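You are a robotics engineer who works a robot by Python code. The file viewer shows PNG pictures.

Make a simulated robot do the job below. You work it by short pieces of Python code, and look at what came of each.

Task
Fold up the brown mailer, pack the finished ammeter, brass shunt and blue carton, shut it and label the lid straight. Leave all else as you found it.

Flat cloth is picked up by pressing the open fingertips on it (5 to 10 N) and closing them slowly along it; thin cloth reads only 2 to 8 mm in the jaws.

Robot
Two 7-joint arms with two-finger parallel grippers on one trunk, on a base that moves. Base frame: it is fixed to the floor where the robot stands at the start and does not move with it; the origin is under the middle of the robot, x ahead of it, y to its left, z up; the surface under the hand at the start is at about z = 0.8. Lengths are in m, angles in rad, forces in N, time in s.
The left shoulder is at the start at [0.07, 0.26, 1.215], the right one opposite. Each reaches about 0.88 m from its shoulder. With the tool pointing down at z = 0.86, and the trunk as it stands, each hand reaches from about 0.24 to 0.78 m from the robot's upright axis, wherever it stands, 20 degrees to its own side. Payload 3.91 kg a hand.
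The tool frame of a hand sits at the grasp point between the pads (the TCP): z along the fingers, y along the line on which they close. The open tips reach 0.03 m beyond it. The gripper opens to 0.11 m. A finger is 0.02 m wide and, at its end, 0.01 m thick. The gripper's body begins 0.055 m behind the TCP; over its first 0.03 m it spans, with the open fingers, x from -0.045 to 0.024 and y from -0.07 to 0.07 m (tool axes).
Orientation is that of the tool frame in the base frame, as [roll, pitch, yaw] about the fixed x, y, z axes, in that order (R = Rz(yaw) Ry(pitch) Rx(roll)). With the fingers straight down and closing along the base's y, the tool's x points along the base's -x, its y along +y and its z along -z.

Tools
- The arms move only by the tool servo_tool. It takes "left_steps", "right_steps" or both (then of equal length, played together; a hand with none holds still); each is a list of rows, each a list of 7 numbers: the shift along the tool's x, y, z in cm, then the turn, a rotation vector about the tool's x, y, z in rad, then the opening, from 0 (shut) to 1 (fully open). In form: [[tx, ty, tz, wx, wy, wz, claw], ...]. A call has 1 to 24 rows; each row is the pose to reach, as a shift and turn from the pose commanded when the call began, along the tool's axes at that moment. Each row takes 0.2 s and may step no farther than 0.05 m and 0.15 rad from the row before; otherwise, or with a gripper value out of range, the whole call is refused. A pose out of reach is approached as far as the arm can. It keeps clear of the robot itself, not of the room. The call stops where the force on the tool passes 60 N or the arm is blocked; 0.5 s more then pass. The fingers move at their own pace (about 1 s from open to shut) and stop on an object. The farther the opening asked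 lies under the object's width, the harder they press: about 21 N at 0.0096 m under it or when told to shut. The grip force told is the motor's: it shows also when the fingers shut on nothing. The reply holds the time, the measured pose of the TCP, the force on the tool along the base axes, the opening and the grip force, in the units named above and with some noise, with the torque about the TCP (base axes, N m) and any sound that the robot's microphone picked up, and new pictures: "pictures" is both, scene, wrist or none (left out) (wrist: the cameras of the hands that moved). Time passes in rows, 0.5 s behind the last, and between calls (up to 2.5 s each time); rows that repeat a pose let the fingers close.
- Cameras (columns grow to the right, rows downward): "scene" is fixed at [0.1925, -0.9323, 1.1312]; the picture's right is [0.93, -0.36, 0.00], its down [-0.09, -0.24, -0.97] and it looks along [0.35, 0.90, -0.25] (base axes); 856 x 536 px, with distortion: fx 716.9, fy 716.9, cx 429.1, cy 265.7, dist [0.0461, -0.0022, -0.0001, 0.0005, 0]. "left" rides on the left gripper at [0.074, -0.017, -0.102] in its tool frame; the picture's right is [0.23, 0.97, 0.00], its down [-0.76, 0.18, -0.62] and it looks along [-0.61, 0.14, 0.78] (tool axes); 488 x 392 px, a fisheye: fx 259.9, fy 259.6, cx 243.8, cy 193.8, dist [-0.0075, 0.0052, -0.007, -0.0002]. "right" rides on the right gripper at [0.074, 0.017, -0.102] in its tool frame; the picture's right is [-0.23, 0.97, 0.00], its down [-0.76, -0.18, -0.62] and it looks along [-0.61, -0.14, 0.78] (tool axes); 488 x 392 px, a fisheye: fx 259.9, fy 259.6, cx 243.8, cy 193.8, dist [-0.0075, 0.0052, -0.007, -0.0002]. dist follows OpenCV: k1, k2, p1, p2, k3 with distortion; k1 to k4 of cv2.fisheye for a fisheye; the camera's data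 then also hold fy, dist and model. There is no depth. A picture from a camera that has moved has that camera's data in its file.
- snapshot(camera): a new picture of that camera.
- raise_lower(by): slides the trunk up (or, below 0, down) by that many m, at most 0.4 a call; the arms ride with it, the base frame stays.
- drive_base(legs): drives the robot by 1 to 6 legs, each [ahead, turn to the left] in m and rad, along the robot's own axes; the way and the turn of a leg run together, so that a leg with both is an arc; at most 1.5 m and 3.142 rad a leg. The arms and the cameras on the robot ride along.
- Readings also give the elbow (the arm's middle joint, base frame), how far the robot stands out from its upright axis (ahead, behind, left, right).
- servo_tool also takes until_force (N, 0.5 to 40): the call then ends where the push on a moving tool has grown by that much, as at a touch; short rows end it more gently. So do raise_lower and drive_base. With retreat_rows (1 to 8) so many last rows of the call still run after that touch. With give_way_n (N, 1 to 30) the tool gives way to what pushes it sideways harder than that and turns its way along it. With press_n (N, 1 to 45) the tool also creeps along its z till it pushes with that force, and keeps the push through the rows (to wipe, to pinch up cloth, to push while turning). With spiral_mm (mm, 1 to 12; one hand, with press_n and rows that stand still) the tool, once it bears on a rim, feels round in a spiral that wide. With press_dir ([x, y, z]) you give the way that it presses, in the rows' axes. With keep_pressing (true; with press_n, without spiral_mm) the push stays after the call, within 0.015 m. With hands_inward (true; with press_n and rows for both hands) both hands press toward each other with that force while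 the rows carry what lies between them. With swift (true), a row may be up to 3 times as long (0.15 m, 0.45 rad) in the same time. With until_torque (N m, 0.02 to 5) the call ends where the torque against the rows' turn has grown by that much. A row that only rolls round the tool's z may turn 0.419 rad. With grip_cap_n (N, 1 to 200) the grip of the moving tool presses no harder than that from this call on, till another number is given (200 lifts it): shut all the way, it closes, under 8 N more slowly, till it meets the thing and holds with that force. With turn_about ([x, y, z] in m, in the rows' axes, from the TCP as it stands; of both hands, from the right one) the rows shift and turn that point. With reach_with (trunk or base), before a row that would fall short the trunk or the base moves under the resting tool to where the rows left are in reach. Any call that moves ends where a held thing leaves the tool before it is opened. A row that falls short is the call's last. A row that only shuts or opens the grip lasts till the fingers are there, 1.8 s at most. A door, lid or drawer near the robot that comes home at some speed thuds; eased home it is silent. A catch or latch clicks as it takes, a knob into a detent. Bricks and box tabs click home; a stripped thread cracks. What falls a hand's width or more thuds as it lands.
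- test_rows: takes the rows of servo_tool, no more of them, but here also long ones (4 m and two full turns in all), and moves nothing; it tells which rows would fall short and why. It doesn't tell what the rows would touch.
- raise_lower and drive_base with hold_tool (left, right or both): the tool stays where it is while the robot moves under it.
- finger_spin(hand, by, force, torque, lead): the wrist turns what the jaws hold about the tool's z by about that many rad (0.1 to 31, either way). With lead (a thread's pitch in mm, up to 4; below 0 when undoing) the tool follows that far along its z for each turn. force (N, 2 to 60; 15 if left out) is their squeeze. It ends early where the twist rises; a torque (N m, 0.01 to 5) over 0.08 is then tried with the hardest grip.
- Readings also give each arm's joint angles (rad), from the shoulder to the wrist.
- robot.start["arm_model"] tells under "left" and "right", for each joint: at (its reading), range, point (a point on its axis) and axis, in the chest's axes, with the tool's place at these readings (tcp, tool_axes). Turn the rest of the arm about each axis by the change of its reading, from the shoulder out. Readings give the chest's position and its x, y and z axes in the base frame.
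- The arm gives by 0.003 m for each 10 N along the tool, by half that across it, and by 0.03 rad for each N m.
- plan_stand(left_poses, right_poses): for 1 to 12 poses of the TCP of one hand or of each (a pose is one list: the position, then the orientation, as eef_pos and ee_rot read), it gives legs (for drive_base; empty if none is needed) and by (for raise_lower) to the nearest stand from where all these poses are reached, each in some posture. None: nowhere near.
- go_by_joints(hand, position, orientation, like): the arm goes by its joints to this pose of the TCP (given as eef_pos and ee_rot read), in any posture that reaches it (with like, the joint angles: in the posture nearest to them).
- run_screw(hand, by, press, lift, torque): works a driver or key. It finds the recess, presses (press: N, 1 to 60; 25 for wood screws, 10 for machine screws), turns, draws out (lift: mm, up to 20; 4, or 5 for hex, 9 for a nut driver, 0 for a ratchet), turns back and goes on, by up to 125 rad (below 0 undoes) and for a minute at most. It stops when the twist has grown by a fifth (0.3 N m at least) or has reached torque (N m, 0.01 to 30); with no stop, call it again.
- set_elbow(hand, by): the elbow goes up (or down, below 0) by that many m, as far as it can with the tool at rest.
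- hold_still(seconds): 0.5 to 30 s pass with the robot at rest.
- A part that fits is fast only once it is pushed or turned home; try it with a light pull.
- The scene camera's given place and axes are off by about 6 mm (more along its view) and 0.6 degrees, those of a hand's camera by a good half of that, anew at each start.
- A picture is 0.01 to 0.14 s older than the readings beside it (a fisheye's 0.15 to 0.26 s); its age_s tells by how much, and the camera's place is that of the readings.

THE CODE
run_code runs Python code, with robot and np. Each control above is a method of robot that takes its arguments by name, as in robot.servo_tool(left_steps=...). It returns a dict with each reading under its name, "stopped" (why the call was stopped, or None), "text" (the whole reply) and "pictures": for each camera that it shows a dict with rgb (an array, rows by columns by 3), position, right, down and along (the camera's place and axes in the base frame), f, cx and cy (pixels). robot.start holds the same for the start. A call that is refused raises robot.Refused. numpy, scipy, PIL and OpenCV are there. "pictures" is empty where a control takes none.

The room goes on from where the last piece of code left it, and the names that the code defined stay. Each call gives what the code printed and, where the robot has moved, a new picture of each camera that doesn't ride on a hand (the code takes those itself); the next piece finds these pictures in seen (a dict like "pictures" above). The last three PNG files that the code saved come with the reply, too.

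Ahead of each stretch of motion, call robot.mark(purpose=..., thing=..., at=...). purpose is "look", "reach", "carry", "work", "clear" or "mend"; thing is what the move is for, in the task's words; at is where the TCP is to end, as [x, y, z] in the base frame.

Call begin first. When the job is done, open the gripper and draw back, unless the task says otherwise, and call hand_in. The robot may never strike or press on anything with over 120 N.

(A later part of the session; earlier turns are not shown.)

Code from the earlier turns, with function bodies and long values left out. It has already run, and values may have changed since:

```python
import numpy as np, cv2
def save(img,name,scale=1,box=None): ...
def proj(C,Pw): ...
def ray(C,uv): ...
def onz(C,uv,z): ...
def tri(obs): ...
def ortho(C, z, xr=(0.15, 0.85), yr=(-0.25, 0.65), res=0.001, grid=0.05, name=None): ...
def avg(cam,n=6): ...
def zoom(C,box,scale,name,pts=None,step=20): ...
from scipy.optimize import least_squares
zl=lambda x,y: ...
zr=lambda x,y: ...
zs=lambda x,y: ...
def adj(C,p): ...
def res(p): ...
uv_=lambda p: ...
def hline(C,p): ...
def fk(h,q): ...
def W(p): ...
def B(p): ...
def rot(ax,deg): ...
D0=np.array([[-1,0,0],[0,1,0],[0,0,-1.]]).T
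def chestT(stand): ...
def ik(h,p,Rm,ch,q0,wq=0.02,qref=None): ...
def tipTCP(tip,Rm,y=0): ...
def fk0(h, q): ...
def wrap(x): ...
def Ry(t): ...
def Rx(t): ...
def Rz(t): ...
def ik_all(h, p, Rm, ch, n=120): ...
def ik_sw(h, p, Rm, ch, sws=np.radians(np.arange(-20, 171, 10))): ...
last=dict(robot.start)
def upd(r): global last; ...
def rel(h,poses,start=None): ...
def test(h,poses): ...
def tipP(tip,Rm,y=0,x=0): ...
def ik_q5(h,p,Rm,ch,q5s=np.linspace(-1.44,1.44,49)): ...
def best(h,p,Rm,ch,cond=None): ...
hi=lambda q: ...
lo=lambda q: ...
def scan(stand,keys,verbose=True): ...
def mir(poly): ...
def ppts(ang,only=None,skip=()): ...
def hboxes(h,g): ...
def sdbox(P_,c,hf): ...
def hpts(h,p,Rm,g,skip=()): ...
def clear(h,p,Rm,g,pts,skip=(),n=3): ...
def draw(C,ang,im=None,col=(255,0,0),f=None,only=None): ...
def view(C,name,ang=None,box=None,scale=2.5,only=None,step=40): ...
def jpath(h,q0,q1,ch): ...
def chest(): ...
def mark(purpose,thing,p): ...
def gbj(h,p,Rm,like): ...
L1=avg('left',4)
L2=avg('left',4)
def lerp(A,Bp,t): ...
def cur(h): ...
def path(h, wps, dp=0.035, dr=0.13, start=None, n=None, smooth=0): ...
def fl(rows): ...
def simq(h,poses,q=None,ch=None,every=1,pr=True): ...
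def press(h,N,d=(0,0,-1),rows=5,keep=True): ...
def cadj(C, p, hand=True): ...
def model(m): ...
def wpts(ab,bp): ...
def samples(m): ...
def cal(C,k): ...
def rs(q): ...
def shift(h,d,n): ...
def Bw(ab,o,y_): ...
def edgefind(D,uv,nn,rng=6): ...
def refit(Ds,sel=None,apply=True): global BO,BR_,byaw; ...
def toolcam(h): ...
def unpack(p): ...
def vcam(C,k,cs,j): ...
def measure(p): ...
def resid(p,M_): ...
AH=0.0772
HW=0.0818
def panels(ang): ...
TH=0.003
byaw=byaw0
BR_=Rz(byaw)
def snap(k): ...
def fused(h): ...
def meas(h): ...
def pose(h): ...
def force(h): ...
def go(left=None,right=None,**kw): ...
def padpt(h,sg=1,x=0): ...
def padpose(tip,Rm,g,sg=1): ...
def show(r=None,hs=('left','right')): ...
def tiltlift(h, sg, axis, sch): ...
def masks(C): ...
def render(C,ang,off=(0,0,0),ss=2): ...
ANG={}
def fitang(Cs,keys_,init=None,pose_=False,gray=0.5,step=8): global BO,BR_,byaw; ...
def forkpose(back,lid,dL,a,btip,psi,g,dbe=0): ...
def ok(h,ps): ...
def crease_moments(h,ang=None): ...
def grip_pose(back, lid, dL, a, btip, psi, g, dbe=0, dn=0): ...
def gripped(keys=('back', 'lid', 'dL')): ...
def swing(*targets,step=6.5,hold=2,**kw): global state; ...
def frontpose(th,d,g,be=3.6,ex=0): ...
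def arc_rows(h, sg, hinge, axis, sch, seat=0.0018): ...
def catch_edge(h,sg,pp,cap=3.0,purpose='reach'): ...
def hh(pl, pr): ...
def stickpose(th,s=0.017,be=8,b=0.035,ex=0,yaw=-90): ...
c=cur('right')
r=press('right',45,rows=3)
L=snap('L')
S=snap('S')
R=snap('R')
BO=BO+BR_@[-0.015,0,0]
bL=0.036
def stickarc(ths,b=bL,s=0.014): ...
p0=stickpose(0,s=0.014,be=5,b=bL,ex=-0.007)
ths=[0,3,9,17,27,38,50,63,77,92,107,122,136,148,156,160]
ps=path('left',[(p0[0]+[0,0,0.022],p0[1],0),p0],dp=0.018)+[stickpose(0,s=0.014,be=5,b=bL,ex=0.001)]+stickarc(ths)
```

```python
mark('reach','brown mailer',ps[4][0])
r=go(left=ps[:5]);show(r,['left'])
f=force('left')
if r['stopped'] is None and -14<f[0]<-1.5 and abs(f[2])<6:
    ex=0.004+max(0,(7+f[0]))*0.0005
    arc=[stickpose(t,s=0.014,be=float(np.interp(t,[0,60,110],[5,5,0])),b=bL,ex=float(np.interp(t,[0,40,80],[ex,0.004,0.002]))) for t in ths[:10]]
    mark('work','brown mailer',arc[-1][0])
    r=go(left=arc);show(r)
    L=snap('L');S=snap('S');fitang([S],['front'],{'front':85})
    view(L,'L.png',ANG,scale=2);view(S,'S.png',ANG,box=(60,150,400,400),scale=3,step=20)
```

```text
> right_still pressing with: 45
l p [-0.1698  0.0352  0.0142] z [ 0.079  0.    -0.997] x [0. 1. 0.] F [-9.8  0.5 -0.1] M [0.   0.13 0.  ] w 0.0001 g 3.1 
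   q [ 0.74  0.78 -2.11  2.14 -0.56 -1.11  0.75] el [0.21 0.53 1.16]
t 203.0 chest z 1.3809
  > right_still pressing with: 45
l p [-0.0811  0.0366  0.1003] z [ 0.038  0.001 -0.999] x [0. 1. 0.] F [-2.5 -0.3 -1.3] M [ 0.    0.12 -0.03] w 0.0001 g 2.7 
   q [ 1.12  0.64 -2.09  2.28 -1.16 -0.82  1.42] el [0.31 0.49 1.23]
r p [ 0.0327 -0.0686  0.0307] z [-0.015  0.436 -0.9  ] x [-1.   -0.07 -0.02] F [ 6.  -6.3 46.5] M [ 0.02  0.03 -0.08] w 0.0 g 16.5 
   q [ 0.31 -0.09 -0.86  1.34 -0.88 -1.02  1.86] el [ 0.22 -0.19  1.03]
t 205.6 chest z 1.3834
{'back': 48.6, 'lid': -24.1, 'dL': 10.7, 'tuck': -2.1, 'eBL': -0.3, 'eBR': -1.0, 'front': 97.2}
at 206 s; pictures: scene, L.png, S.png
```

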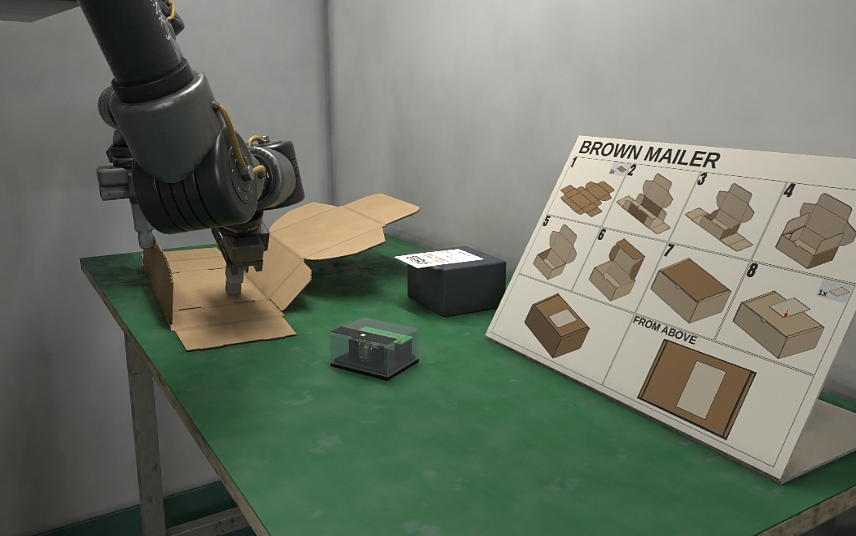

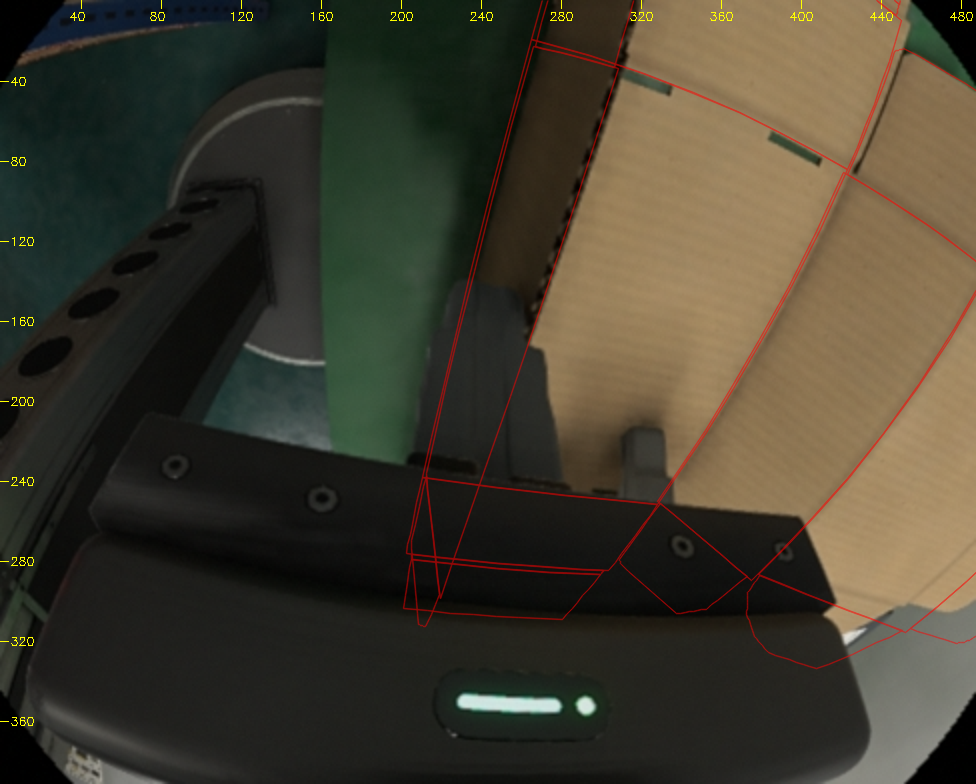

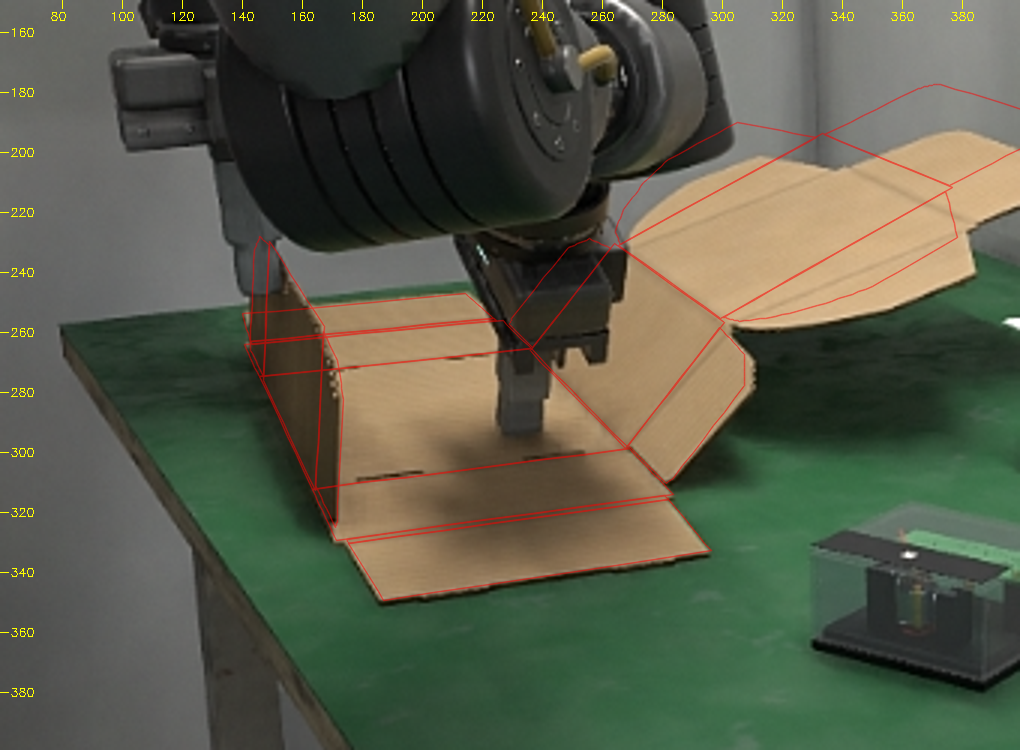

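```python
fitang([S,R],['back','lid','dL','tuck'])
r=upd(robot.hold_still(seconds=1.0));print('97deg',force('left').round(2),last['clock'])
arc=[stickpose(t,s=0.014,be=0,b=bL,ex=0) for t in (110,124,137,148,156,160)]
mark('work','brown mailer',arc[-1][0])
r=go(left=arc+[arc[-1]]*2);show(r,['left'])
for k in range(3):
    r=upd(robot.hold_still(seconds=2.0));print(force('left').round(2),last['clock'])
L=snap('L');S=snap('S');fitang([S],['front'],{'front':158})
view(L,'L.png',ANG,scale=2);view(S,'S.png',ANG,box=(60,150,400,400),scale=3,step=20)
```

```text
{'back': 43.5, 'lid': -26.9, 'dL': 8.1, 'tuck': 0.7, 'eBL': -0.3, 'eBR': -1.0, 'front': 97.2}
97deg [-2.68  0.36 -1.9 ] 206.6
  > right_still pressing with: 45
l p [-0.0221  0.0368  0.0606] z [ 0.001 -0.003 -1.   ] x [ 0.01  1.   -0.  ] F [-8.2  0.   8.8] M [ 0.04  0.17 -0.05] w 0.0001 g 3.0 
   q [ 1.11  0.62 -2.03  2.01 -1.02 -0.63  1.14] el [0.31 0.49 1.23]
t 208.6 chest z 1.3823
[-7.2  0.4  5.2] 210.8
[-6.46  0.73  5.5 ] 212.8
[-6.34  0.92  4.8 ] 214.8
{'back': 43.5, 'lid': -26.9, 'dL': 8.1, 'tuck': 0.7, 'eBL': -0.3, 'eBR': -1.0, 'front': 110.2}
at 215 s; pictures: scene, L.png, S.png
```

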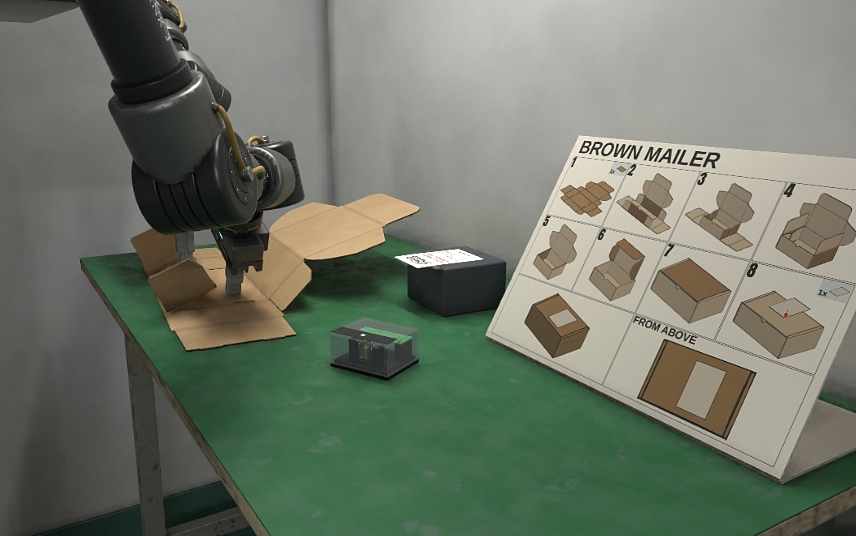

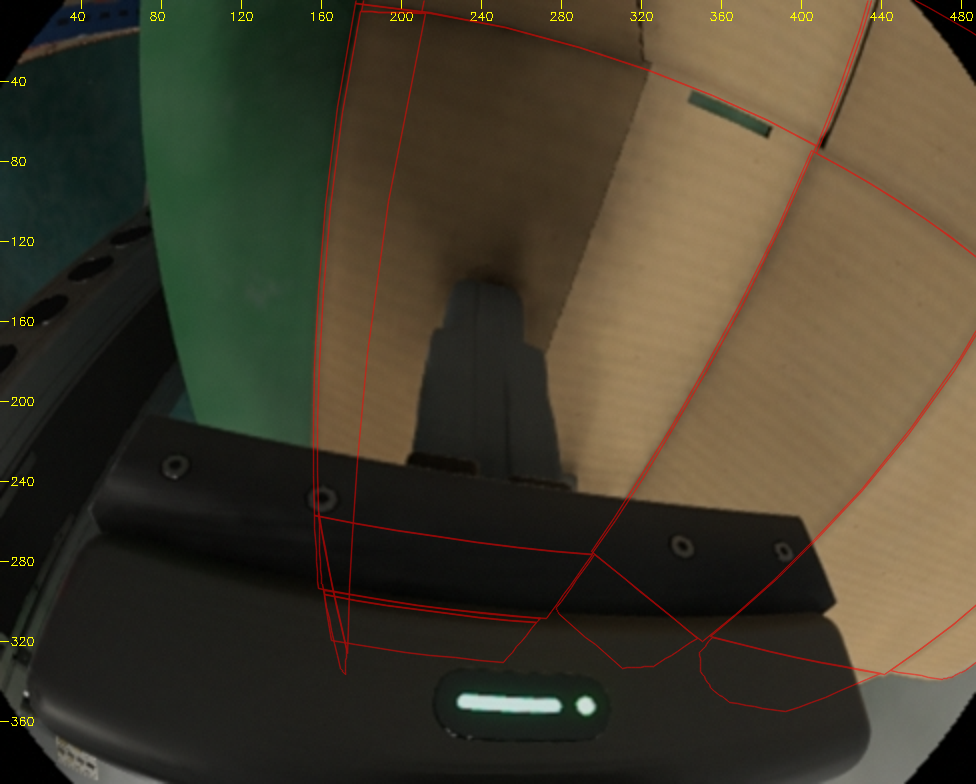

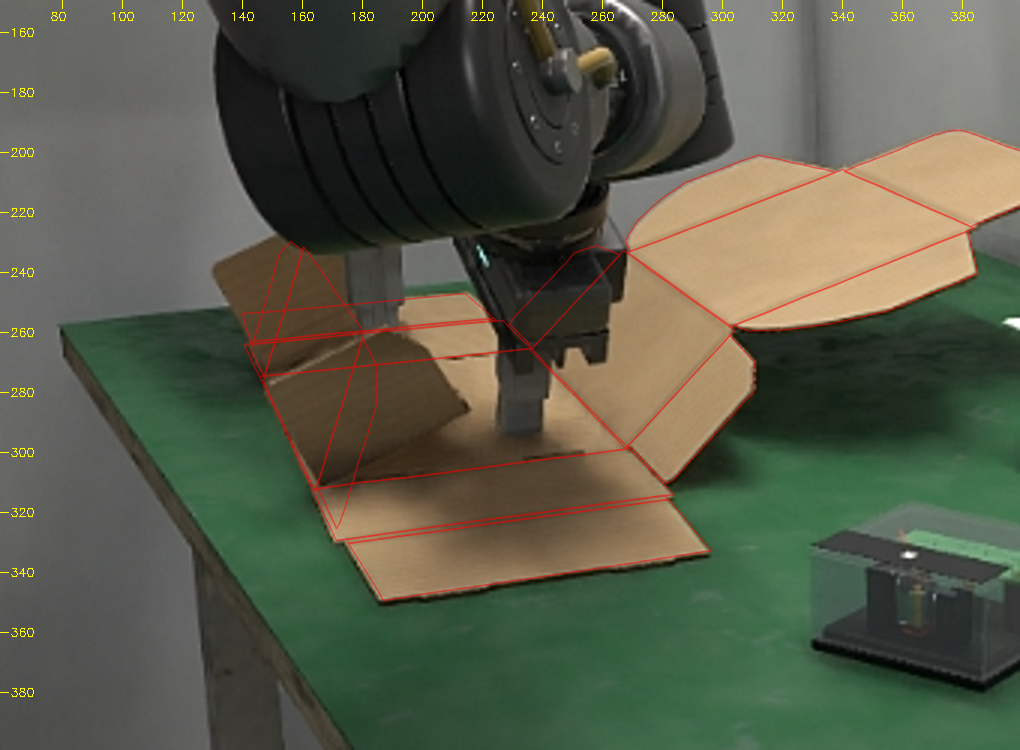

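```python
arc=[stickpose(t,s=0.014,be=0,b=b,ex=0) for t,b in ((150,bL),(136,bL),(120,bL),(104,bL),(88,bL),(72,bL+0.004),(58,bL+0.012))]
print(ok('left',arc))
mark('clear','brown mailer',arc[-1][0])
r=go(left=arc);show(r)
L=snap('L');S=snap('S');R=snap('R');fitang([S,L],['front','eFL','eFR'],{'front':70,'eFL':-15,'eFR':-15})
view(L,'L.png',ANG,scale=2);view(S,'S.png',ANG,box=(60,150,400,400),scale=3,step=20)
```

```text
True
  > right_still pressing with: 45
l p [-0.1282  0.0491  0.0843] z [ 0.007  0.001 -1.   ] x [-0.01  1.    0.  ] F [-0.3 -0.3  1.4] M [0.01 0.02 0.  ] w 0.0001 g 1.8 
   q [ 1.02  0.71 -2.1   2.31 -1.11 -0.91  1.35] el [0.28 0.51 1.21]
r p [ 0.0329 -0.0682  0.0309] z [-0.015  0.435 -0.9  ] x [-1.   -0.07 -0.02] F [ 5.7 -6.5 46.4] M [ 0.02 -0.   -0.01] w 0.0 g 16.3 
   q [ 0.31 -0.09 -0.86  1.34 -0.89 -1.03  1.86] el [ 0.22 -0.19  1.03]
t 216.5 chest z 1.3825
{'back': 43.5, 'lid': -26.9, 'dL': 8.1, 'tuck': 0.7, 'eBL': -0.3, 'eBR': -1.0, 'front': 93.6, 'eFL': -33.7, 'eFR': -35.8}
at 217 s; pictures: scene, L.png, S.png
```

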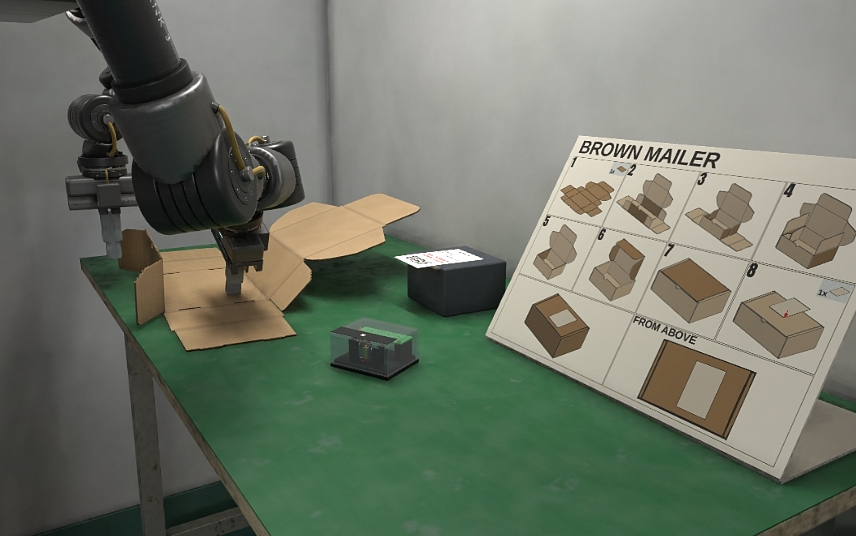

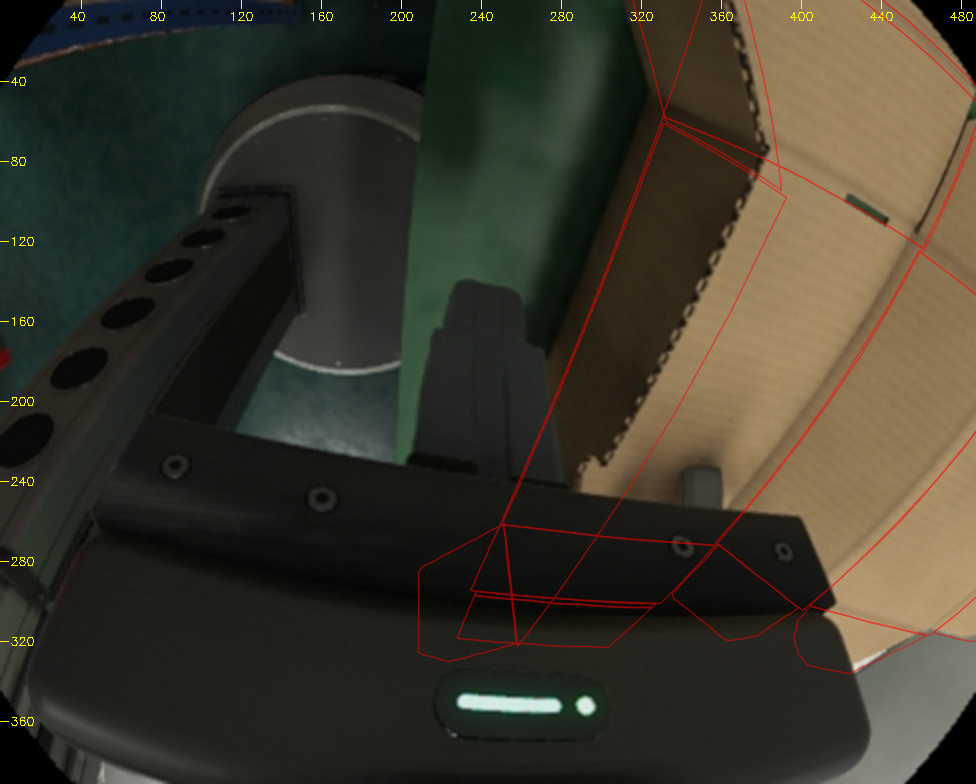

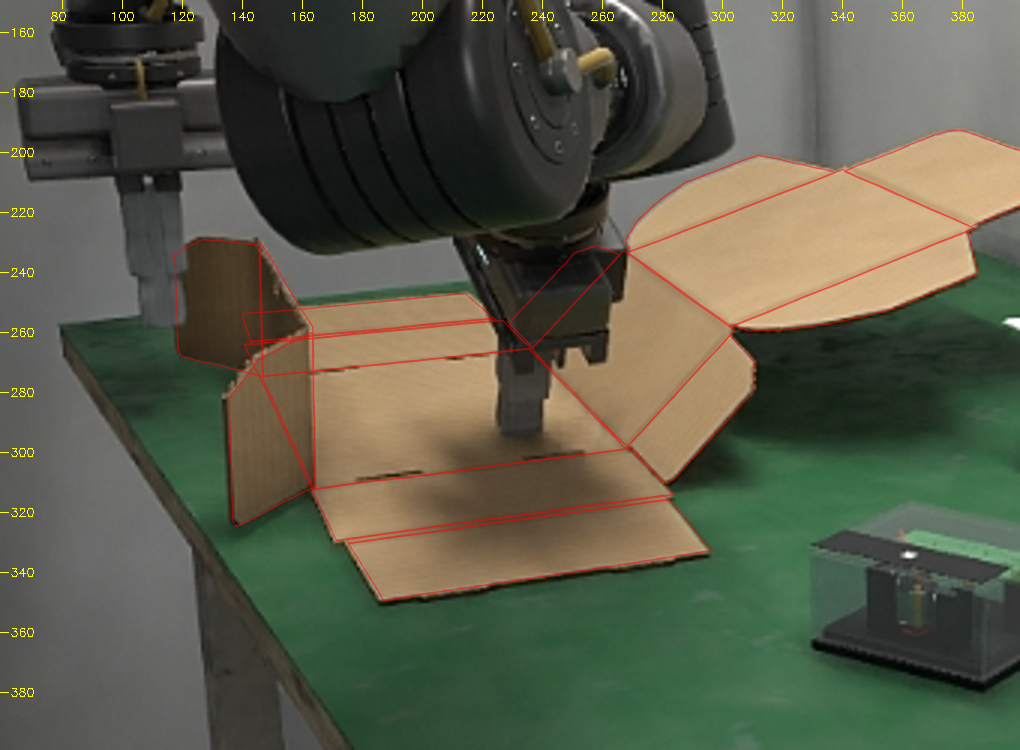

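```python
print('BO',uv_(BO).round(4),np.degrees(byaw))
print('flap edge',[uv_(W([a,0.288,0])).round(4) for a in(-.07,0,.07)])
# bench left edge in the scene picture: green/grey boundary
img=S['rgb'].astype(float)
for x in (90,100,110,375,385,395):
    col=img[225:265,x-1:x+2].mean(1);gness=col[:,1]-col[:,0];m=(gness[:3].mean()+np.sort(gness)[-8:].mean())/2
    j=np.argmax(gness>m);y=225+j-1+(m-gness[j-1])/(gness[j]-gness[j-1])
    print(x,round(y,2),uv_(onz(S,np.array([x,y]),0.8)).round(4))
view(R,'R.png',ANG,scale=2.2)
ov=cal(L1,'L');zoom(ov,(0,0,488,392),2,'L.png',step=40)
ov=cal(L2,'L');zoom(ov,(0,0,488,392),2,'L2.png',step=40);
```

```text
BO [0.315  0.2262 0.8   ] 5.577584578921434
flap edge [array([0.2657, 0.5184, 0.8   ]), array([0.3355, 0.5134, 0.8   ]), array([0.4053, 0.5084, 0.8   ])]
90 256.69 [0.1814 0.5538 0.8   ]
100 255.73 [0.1988 0.5533 0.8   ]
110 258.44 [0.2121 0.5204 0.8   ]
375 245.54 [0.7044 0.3775 0.8   ]
385 233.62 [0.7796 0.4772 0.8   ]
395 237.51 [0.7794 0.4288 0.8   ]
at 217 s; pictures: R.png, L.png, L2.png
```

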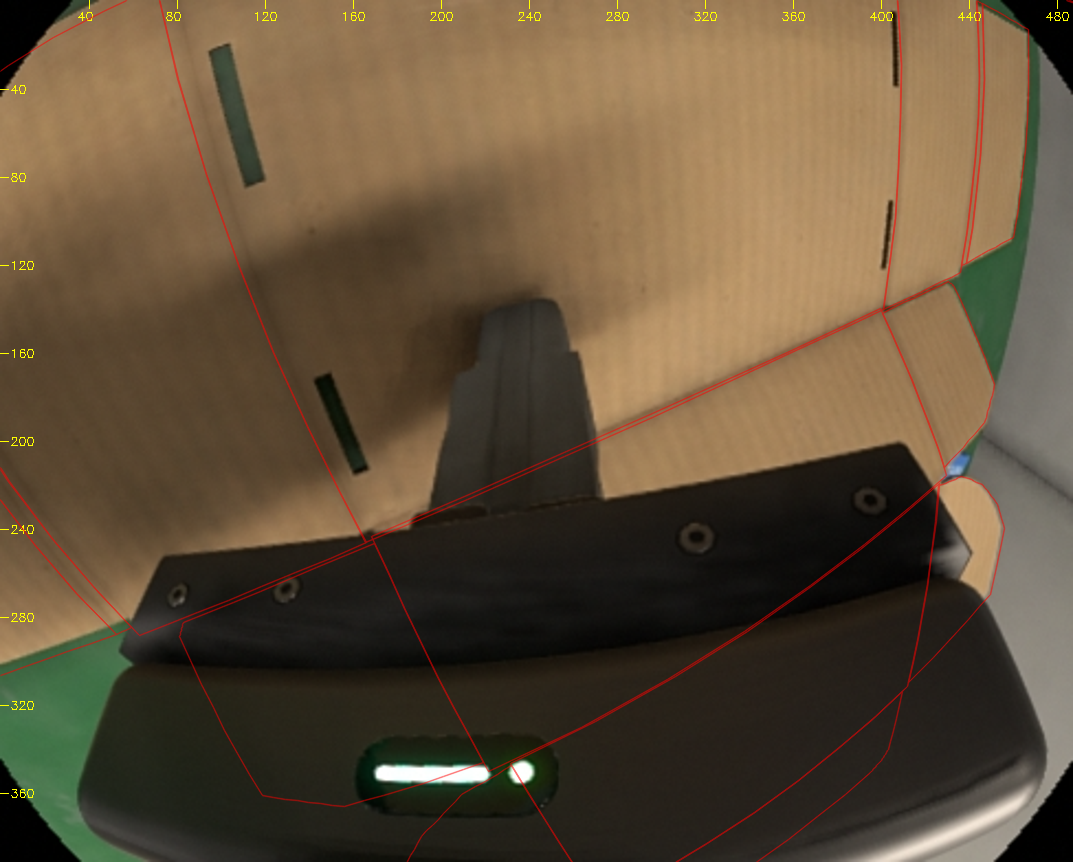

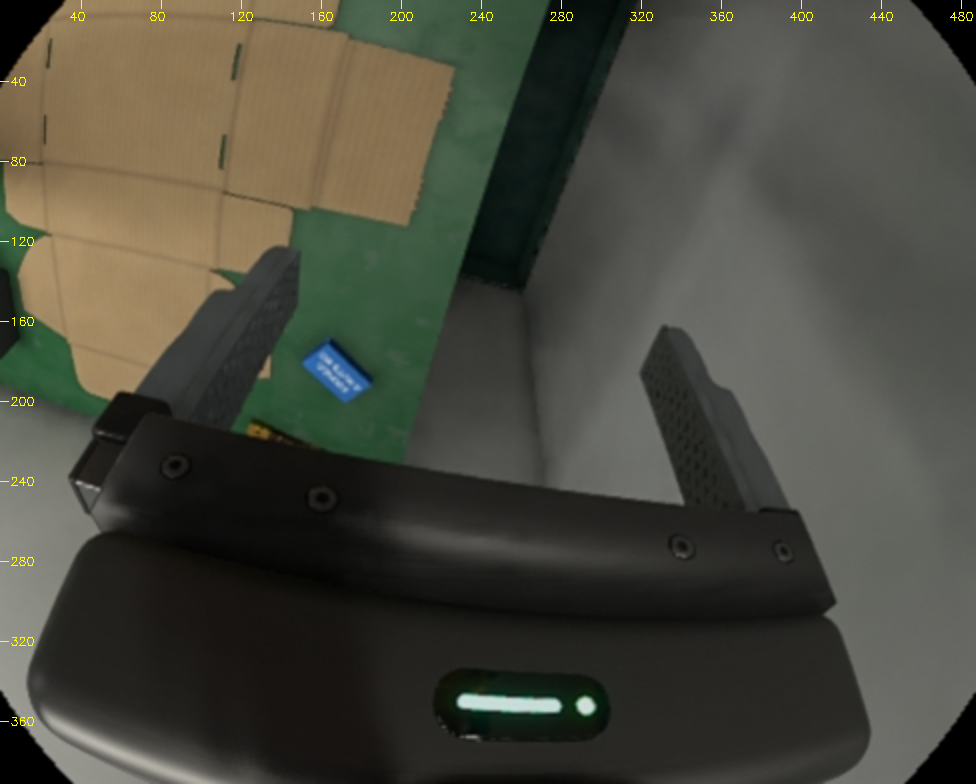

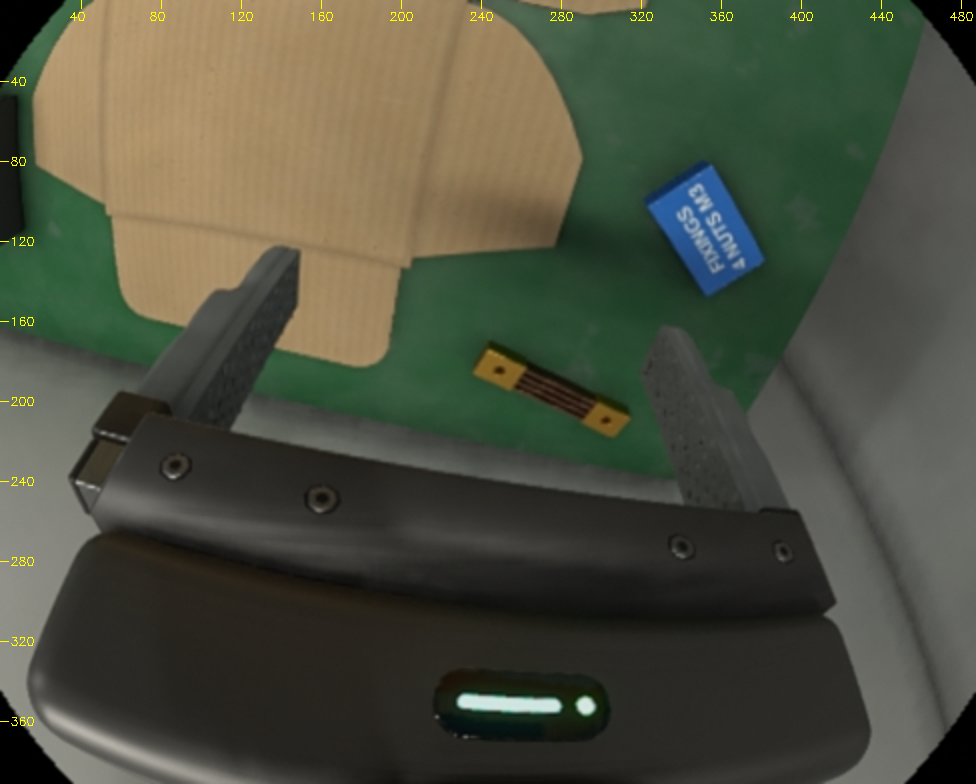

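```python
C1=cal(L1,'L');C2=cal(L2,'L')
for C,pts in((C1,[(273,0),(255,55),(230,137),(202,228)]),(C2,[(461,20),(433,95),(392,174),(374,206)])):
    print([uv_(onz(C,np.array(p,float),0.8))[:2].round(4) for p in pts])
print([uv_(onz(C1,np.array(p,float),0.803))[:2].round(4) for p in [(226,34),(204,112)]])
```

```text
[array([0.2152, 0.5545]), array([0.3097, 0.5585]), array([0.4621, 0.5645]), array([0.7058, 0.5675])]
[array([0.4334, 0.5641]), array([0.5375, 0.5647]), array([0.6528, 0.5655]), array([0.7078, 0.5686])]
[array([0.2904, 0.5056]), array([0.4279, 0.5082])]
at 217 s; pictures: none, as the robot has not moved
```

```python
c=cur('right');ps=[c]+shift('right',[0.032,0.066,0],7)
print([hh(cur('left'),q)[0] for q in ps])
# reach of the left hand at the flap's edge afterwards
tp=(np.array([0.03,0.288+0.06+0.017,0.015]),rot('a',-5)@D0,0)
qq=simq('left',path('left',[(tp[0]+[0,0,0.15],tp[1],0),tp],dp=0.05),every=3)
if ok('right',ps):
    mark('work','brown mailer',ps[-1][0])
    r=go(right=ps,press_n=20,press_dir=[float(x) for x in c[1].T@np.array([0,0,-1.])],keep_pressing=True);show(r)
    L=snap('L');S=snap('S');R=snap('R')
    BO=BO+BR_@[0.028,0.060,0]
    fitang([S,R],['front'],pose_=True)
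    refit([S,R],lambda ab:np.abs(ab[:,0])<0.078)
    fitang([S,L],['front','eFL','eFR','back','lid'],step=4)
    print('BO',uv_(BO).round(4),np.degrees(byaw),'flap edge',[uv_(W([a,0.288,0])).round(4) for a in(-.07,0,.07)])
    view(L,'L.png',ANG,scale=2);view(R,'R.png',ANG,scale=2);view(S,'S.png',ANG,box=(60,150,420,400),scale=3,step=20)
```

```text
[0.0904, 0.0861, 0.0799, 0.0745, 0.0704, 0.0635, 0.0557, 0.049]
   2 e0.000 [ 1.11  1.   -2.02  2.24 -0.99 -0.67  1.31] el [0.22 0.58 1.27]
   5 e0.000 [ 1.21  1.17 -1.96  2.1  -0.97 -0.42  1.39] el [0.18 0.61 1.31]
   8 e0.000 [ 1.29  1.25 -1.9   1.88 -1.   -0.2   1.52] el [0.16 0.62 1.33]
   11 e0.000 [ 1.34  1.25 -1.86  1.6  -1.06 -0.    1.66] el [0.16 0.62 1.34]
   14 e0.000 [ 1.13  1.08 -1.9   1.27 -0.82  0.09  1.64] el [0.2  0.6  1.29]
   15 e0.000 [ 1.02  0.99 -1.91  1.11 -0.72  0.14  1.62] el [0.21 0.58 1.25]
  > right_still pressing with: 20
l p [-0.1279  0.0504  0.0847] z [ 0.004 -0.    -1.   ] x [-0.01  1.   -0.  ] F [ 0.1 -0.5 -0.5] M [-0.02 -0.02  0.  ] w 0.0001 g 2.5 
   q [ 1.01  0.71 -2.1   2.3  -1.11 -0.9   1.34] el [0.28 0.51 1.21]
r p [ 0.0599 -0.0046  0.0314] z [-0.028  0.42  -0.907] x [-1.   -0.07 -0.  ] F [-3.2 -6.9 21.7] M [-0.12  0.11  0.01] w 0.0 g 16.4 
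   q [ 0.56 -0.22 -1.1   1.   -0.83 -0.8   2.03] el [ 0.29 -0.13  1.09]
t 218.7 chest z 1.3837
pose shift mm/deg [-4.7  1.1] 1.24
{'back': 43.5, 'lid': -26.9, 'dL': 8.1, 'tuck': 0.7, 'eBL': -0.3, 'eBR': -1.0, 'front': 91.8, 'eFL': -33.7, 'eFR': -35.8}
refit [38, 18] cost 38.2 shift [0.0009 0.0008] yaw -0.03
{'back': 40.5, 'lid': -25.6, 'dL': 8.1, 'tuck': 0.7, 'eBL': -0.3, 'eBR': -1.0, 'front': 90.4, 'eFL': -34.2, 'eFR': -34.1}
BO [0.3435 0.2861 0.8   ] 6.793669515436124 flap edge [array([0.288 , 0.5773, 0.8   ]), array([0.358 , 0.5738, 0.8   ]), array([0.4279, 0.5703, 0.8   ])]
at 219 s; pictures: scene, L.png, R.png, S.png
```

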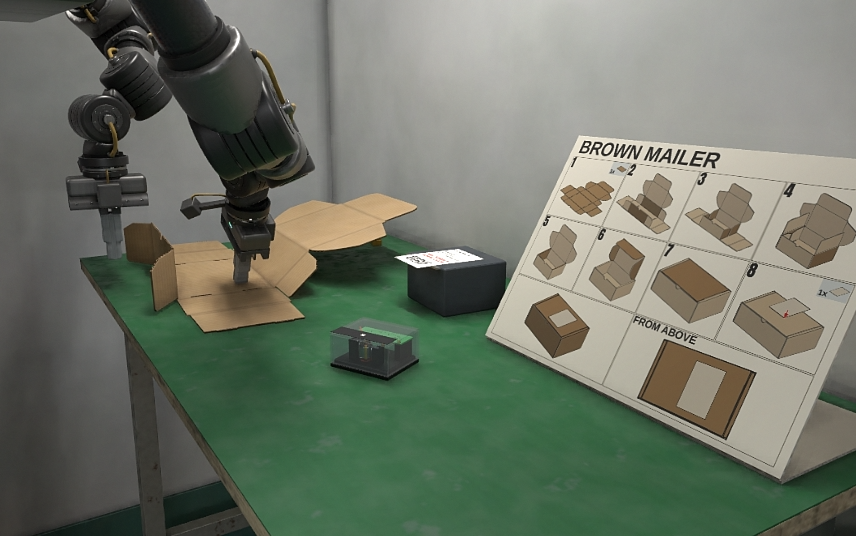

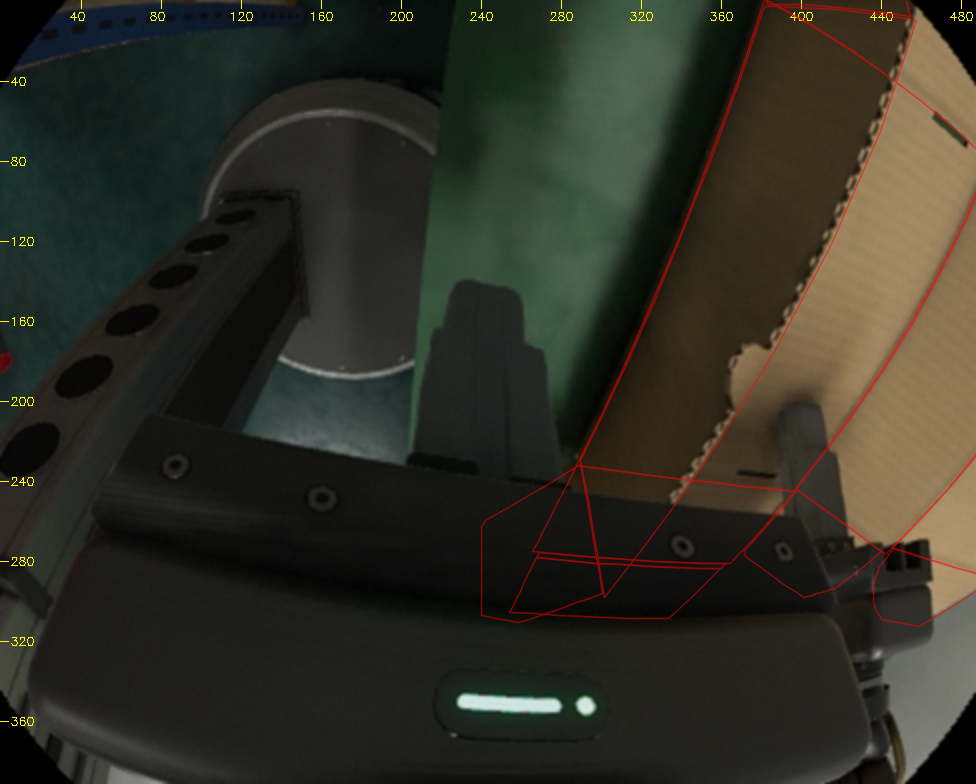

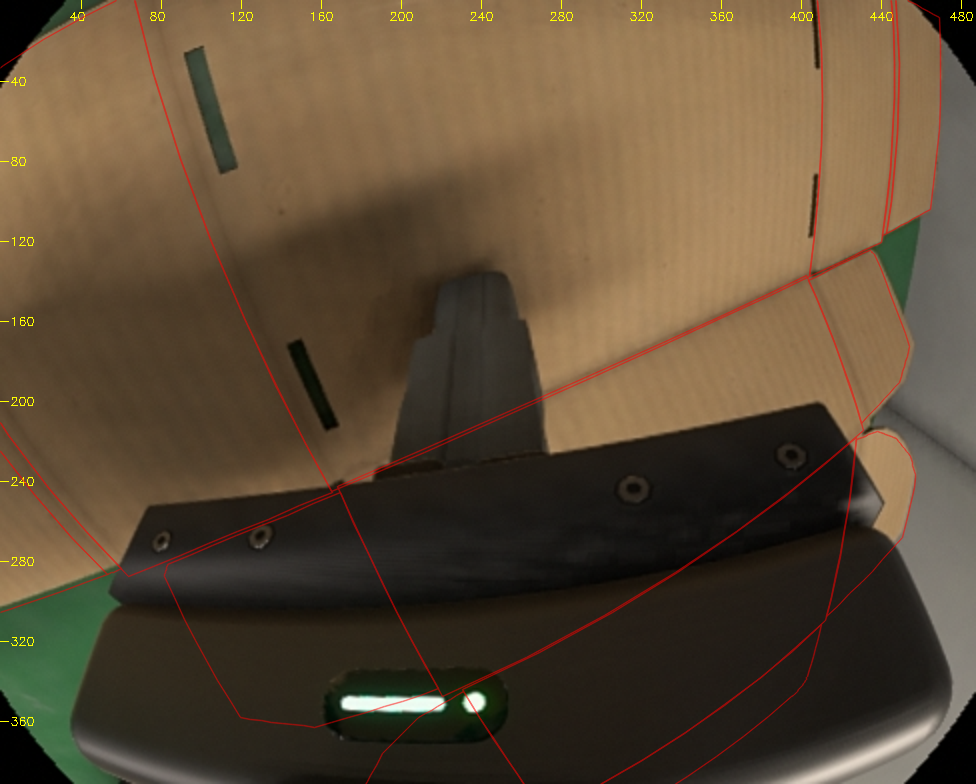

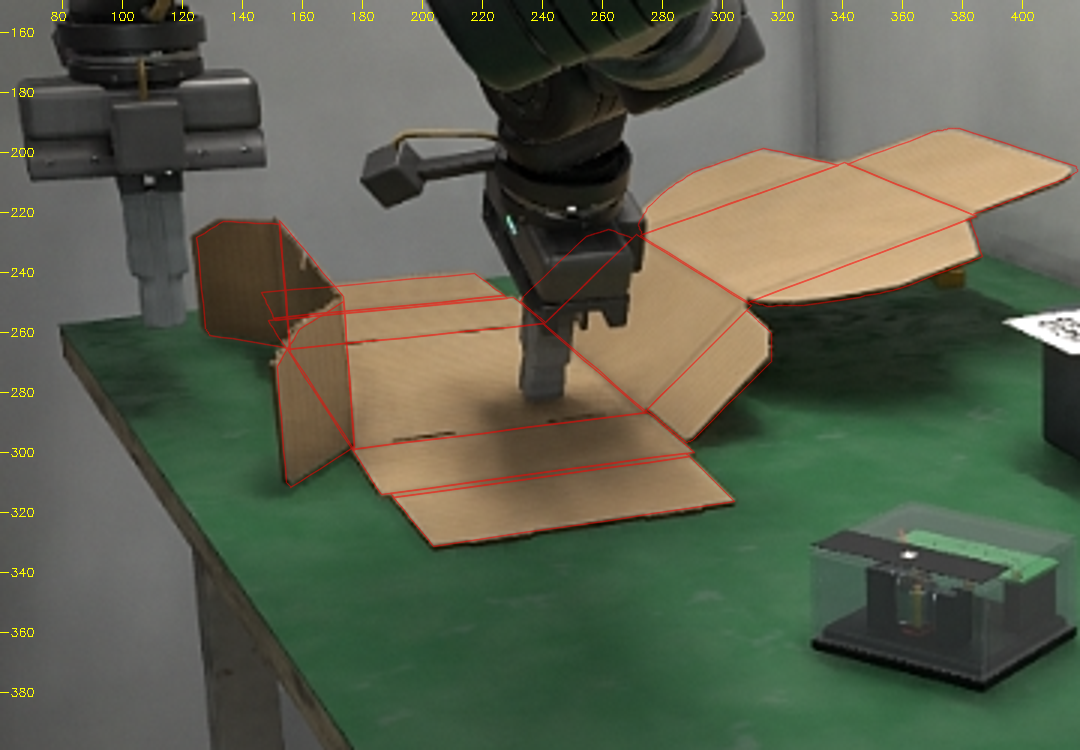

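```python
def earpose(key,phi,Rm,r=0.052,ctip=0.02,gap=0.0,wall=90):
    # shut fingers bearing on an ear's outer face; the wall upright
    sa=-1 if key[1]=='F' else 1;sb=1 if key[2]=='L' else -1;t=np.radians(phi)
    e=np.array([-sa*np.sin(t),sb*np.cos(t),0]);n=np.array([-sa*np.cos(t),-sb*np.sin(t),0])
    sup=0.010*abs(n@Rm[:,0])+0.012*abs(n@Rm[:,1])
    tip=np.array([sa*AH,sb*0.1143,ctip])+r*e-n*(sup+TH/2+gap)
    return (tipP(tip,Rm),Rm,0.0)
RL=rot('c',-90)@D0
phs=[-34,-10,15,40,65,90,112,130,143]
sw=[earpose('eFL',p,RL,gap=0.010 if p==-34 else 0) for p in phs]
ps=path('left',[(sw[0][0]+[-0.012,-0.02,0.004],RL,0),sw[0]],dp=0.04,smooth=1)+sw[1:]
e=sw[-1];ps+=[(np.r_[e[0][:2],0.036],RL,0)]
print(len(ps),[hh(q,cur('right'))[0] for q in ps[-4:]],e[0])
for q in ps[:5]: print(clear('left',*q,ppts(ANG)))
if ok('left',ps):
    mark('work','brown mailer',ps[-1][0])
    r=go(left=ps);show(r)
    L=snap('L');S=snap('S');R=snap('R')
    ANG['eFL']=143;fitang([S,L],['front','eFL','eFR'],step=4)
    view(L,'L.png',ANG,scale=2);view(S,'S.png',ANG,box=(60,150,420,400),scale=3,step=20)
```

```text
13 [0.0922, 0.0771, 0.0671, 0.0671] [-0.03224753  0.08306306  0.05      ]
[(0.0466, 'body', 'front'), (0.0558, 'fin+', 'front'), (0.0615, 'tip+', 'front')]
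[(0.0373, 'body', 'front'), (0.046, 'body', 'eFL'), (0.0519, 'fin+', 'front')]
[(0.0282, 'body', 'front'), (0.0307, 'body', 'eFL'), (0.0371, 'fin+', 'eFL')]
[(0.0064, 'fin+', 'eFL'), (0.0116, 'tip+', 'eFL'), (0.0195, 'fin-', 'eFL')]
[(-0.0095, 'fin-', 'eFL'), (-0.0053, 'tip-', 'eFL'), (0.0006, 'fin+', 'eFL')]
  > right_still pressing with: 20
l p [-0.0332  0.086   0.037 ] z [-0.006  0.006 -1.   ] x [0.   1.   0.01] F [-8.4  5.1  6.1] M [-0.03 -0.04 -0.01] w 0.0001 g 2.3 
   q [ 1.06  0.88 -1.97  1.84 -0.86 -0.5   0.71] el [0.25 0.56 1.24]
r p [ 0.0385 -0.0684  0.0322] z [-0.007  0.416 -0.909] x [-1.   -0.05 -0.01] F [  5.6 -10.8  19.7] M [-0.21 -0.18 -0.01] w 0.0 g 16.6 
   q [ 0.57 -0.22 -1.1   1.   -0.82 -0.81  2.03] el [ 0.29 -0.13  1.09]
t 221.8 chest z 1.3834
{'back': 40.5, 'lid': -25.6, 'dL': 8.1, 'tuck': 0.7, 'eBL': -0.3, 'eBR': -1.0, 'front': 117.6, 'eFL': 121.8, 'eFR': -36.3}
at 222 s; pictures: scene, L.png, S.png
```

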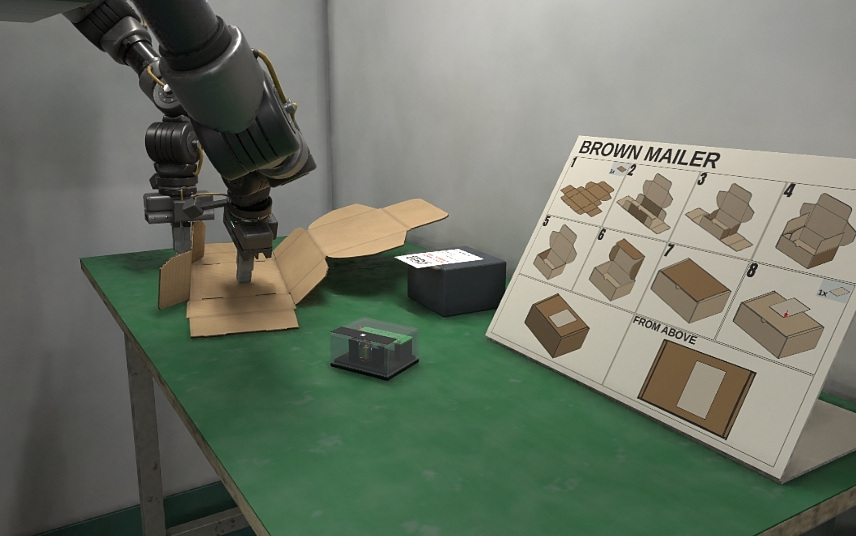

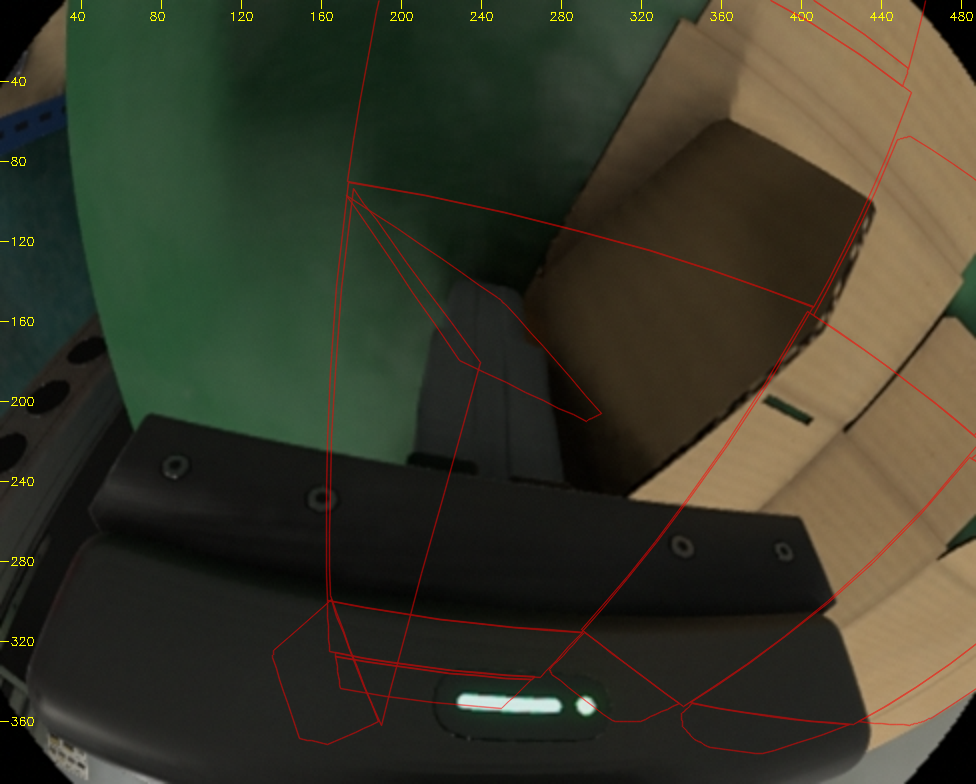

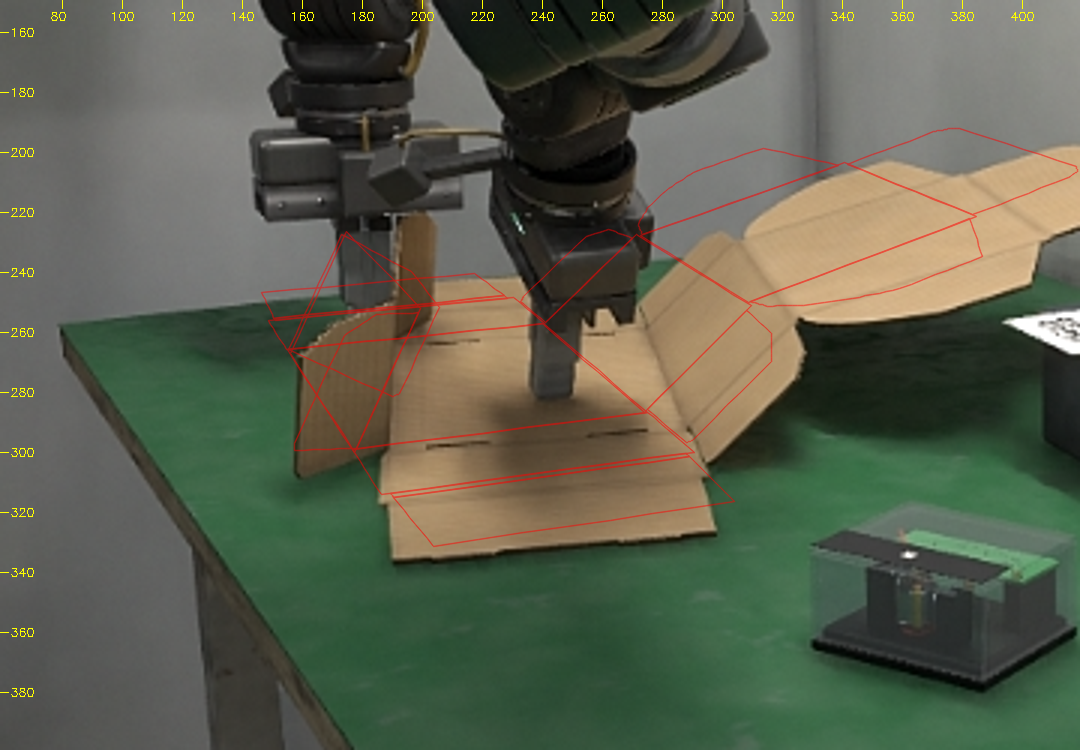

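```python
ANG.update(front=90,eFL=10,eFR=-34)
BO0,byaw0=BO.copy(),byaw
pts={(-0.0702,-0.2881):(190.5,336),(0.0702,-0.2881):(298.5,328),(-0.04,-0.112):(212,298.3),(0.04,-0.112):(265,293.5),(-0.04,0.112):(211,262.7),(0.04,0.112):(255,260.3)}
ab=np.array(list(pts));px=np.array(list(pts.values()))
so=least_squares(lambda q:(proj(S,Bw(ab,q[:2],q[2]))-px).ravel(),np.r_[BO[:2],byaw-0.2]);print(so.fun.round(1))
BO=np.r_[so.x[:2],BO[2]];byaw=so.x[2];BR_=Rz(byaw)
refit([S],lambda ab:np.abs(ab[:,0])<0.078)
fitang([S,L],['front','eFL','eFR','back','lid'],step=4,pose_=True)
print('BO',uv_(BO).round(4),np.degrees(byaw),'flap edge',[uv_(W([a,0.288,0])).round(4) for a in(-.07,0,.07)])
view(L,'L.png',ANG,box=(200,0,488,260),scale=3.6,step=20);view(S,'S.png',ANG,box=(130,180,330,350),scale=5,step=20);view(R,'R.png',ANG,scale=2);show(None)
```

```text
[ 0.   0.5 -0.5 -1.3  0.5 -0.6  0.1  0.2 -0.3  1.3  0.2  1. ]
refit [43] cost 1.5 shift [0.0001 0.002 ] yaw 0.03
pose shift mm/deg [1.1 0.4] -0.14
{'back': 41.4, 'lid': -26.9, 'dL': 8.1, 'tuck': 0.7, 'eBL': -0.3, 'eBR': -1.0, 'front': 95.8, 'eFL': 18.9, 'eFR': -33.5}
BO [0.3771 0.2558 0.8   ] -4.1166297492386725 flap edge [array([0.3777, 0.5522, 0.8   ]), array([0.4457, 0.5355, 0.8   ]), array([0.5137, 0.5188, 0.8   ])]
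l p [-0.0887  0.0996  0.037 ] z [-0.007  0.004 -1.   ] x [-0.19  0.98  0.01] F [-9.2  3.5  6.1] M [-0.03 -0.04 -0.01] w 0.0001 g 2.3 
   q [ 1.06  0.88 -1.97  1.84 -0.86 -0.5   0.71] el [0.25 0.56 1.24]
r p [ 0.0109 -0.0383  0.0322] z [-0.085  0.407 -0.909] x [-0.97 -0.23 -0.01] F [ 7.5 -9.6 19.7] M [-0.18 -0.21 -0.01] w 0.0 g 16.6 
   q [ 0.57 -0.22 -1.1   1.   -0.82 -0.81  2.03] el [ 0.29 -0.13  1.09]
t 221.8 chest z 1.3834
at 222 s; pictures: L.png, S.png, R.png
```

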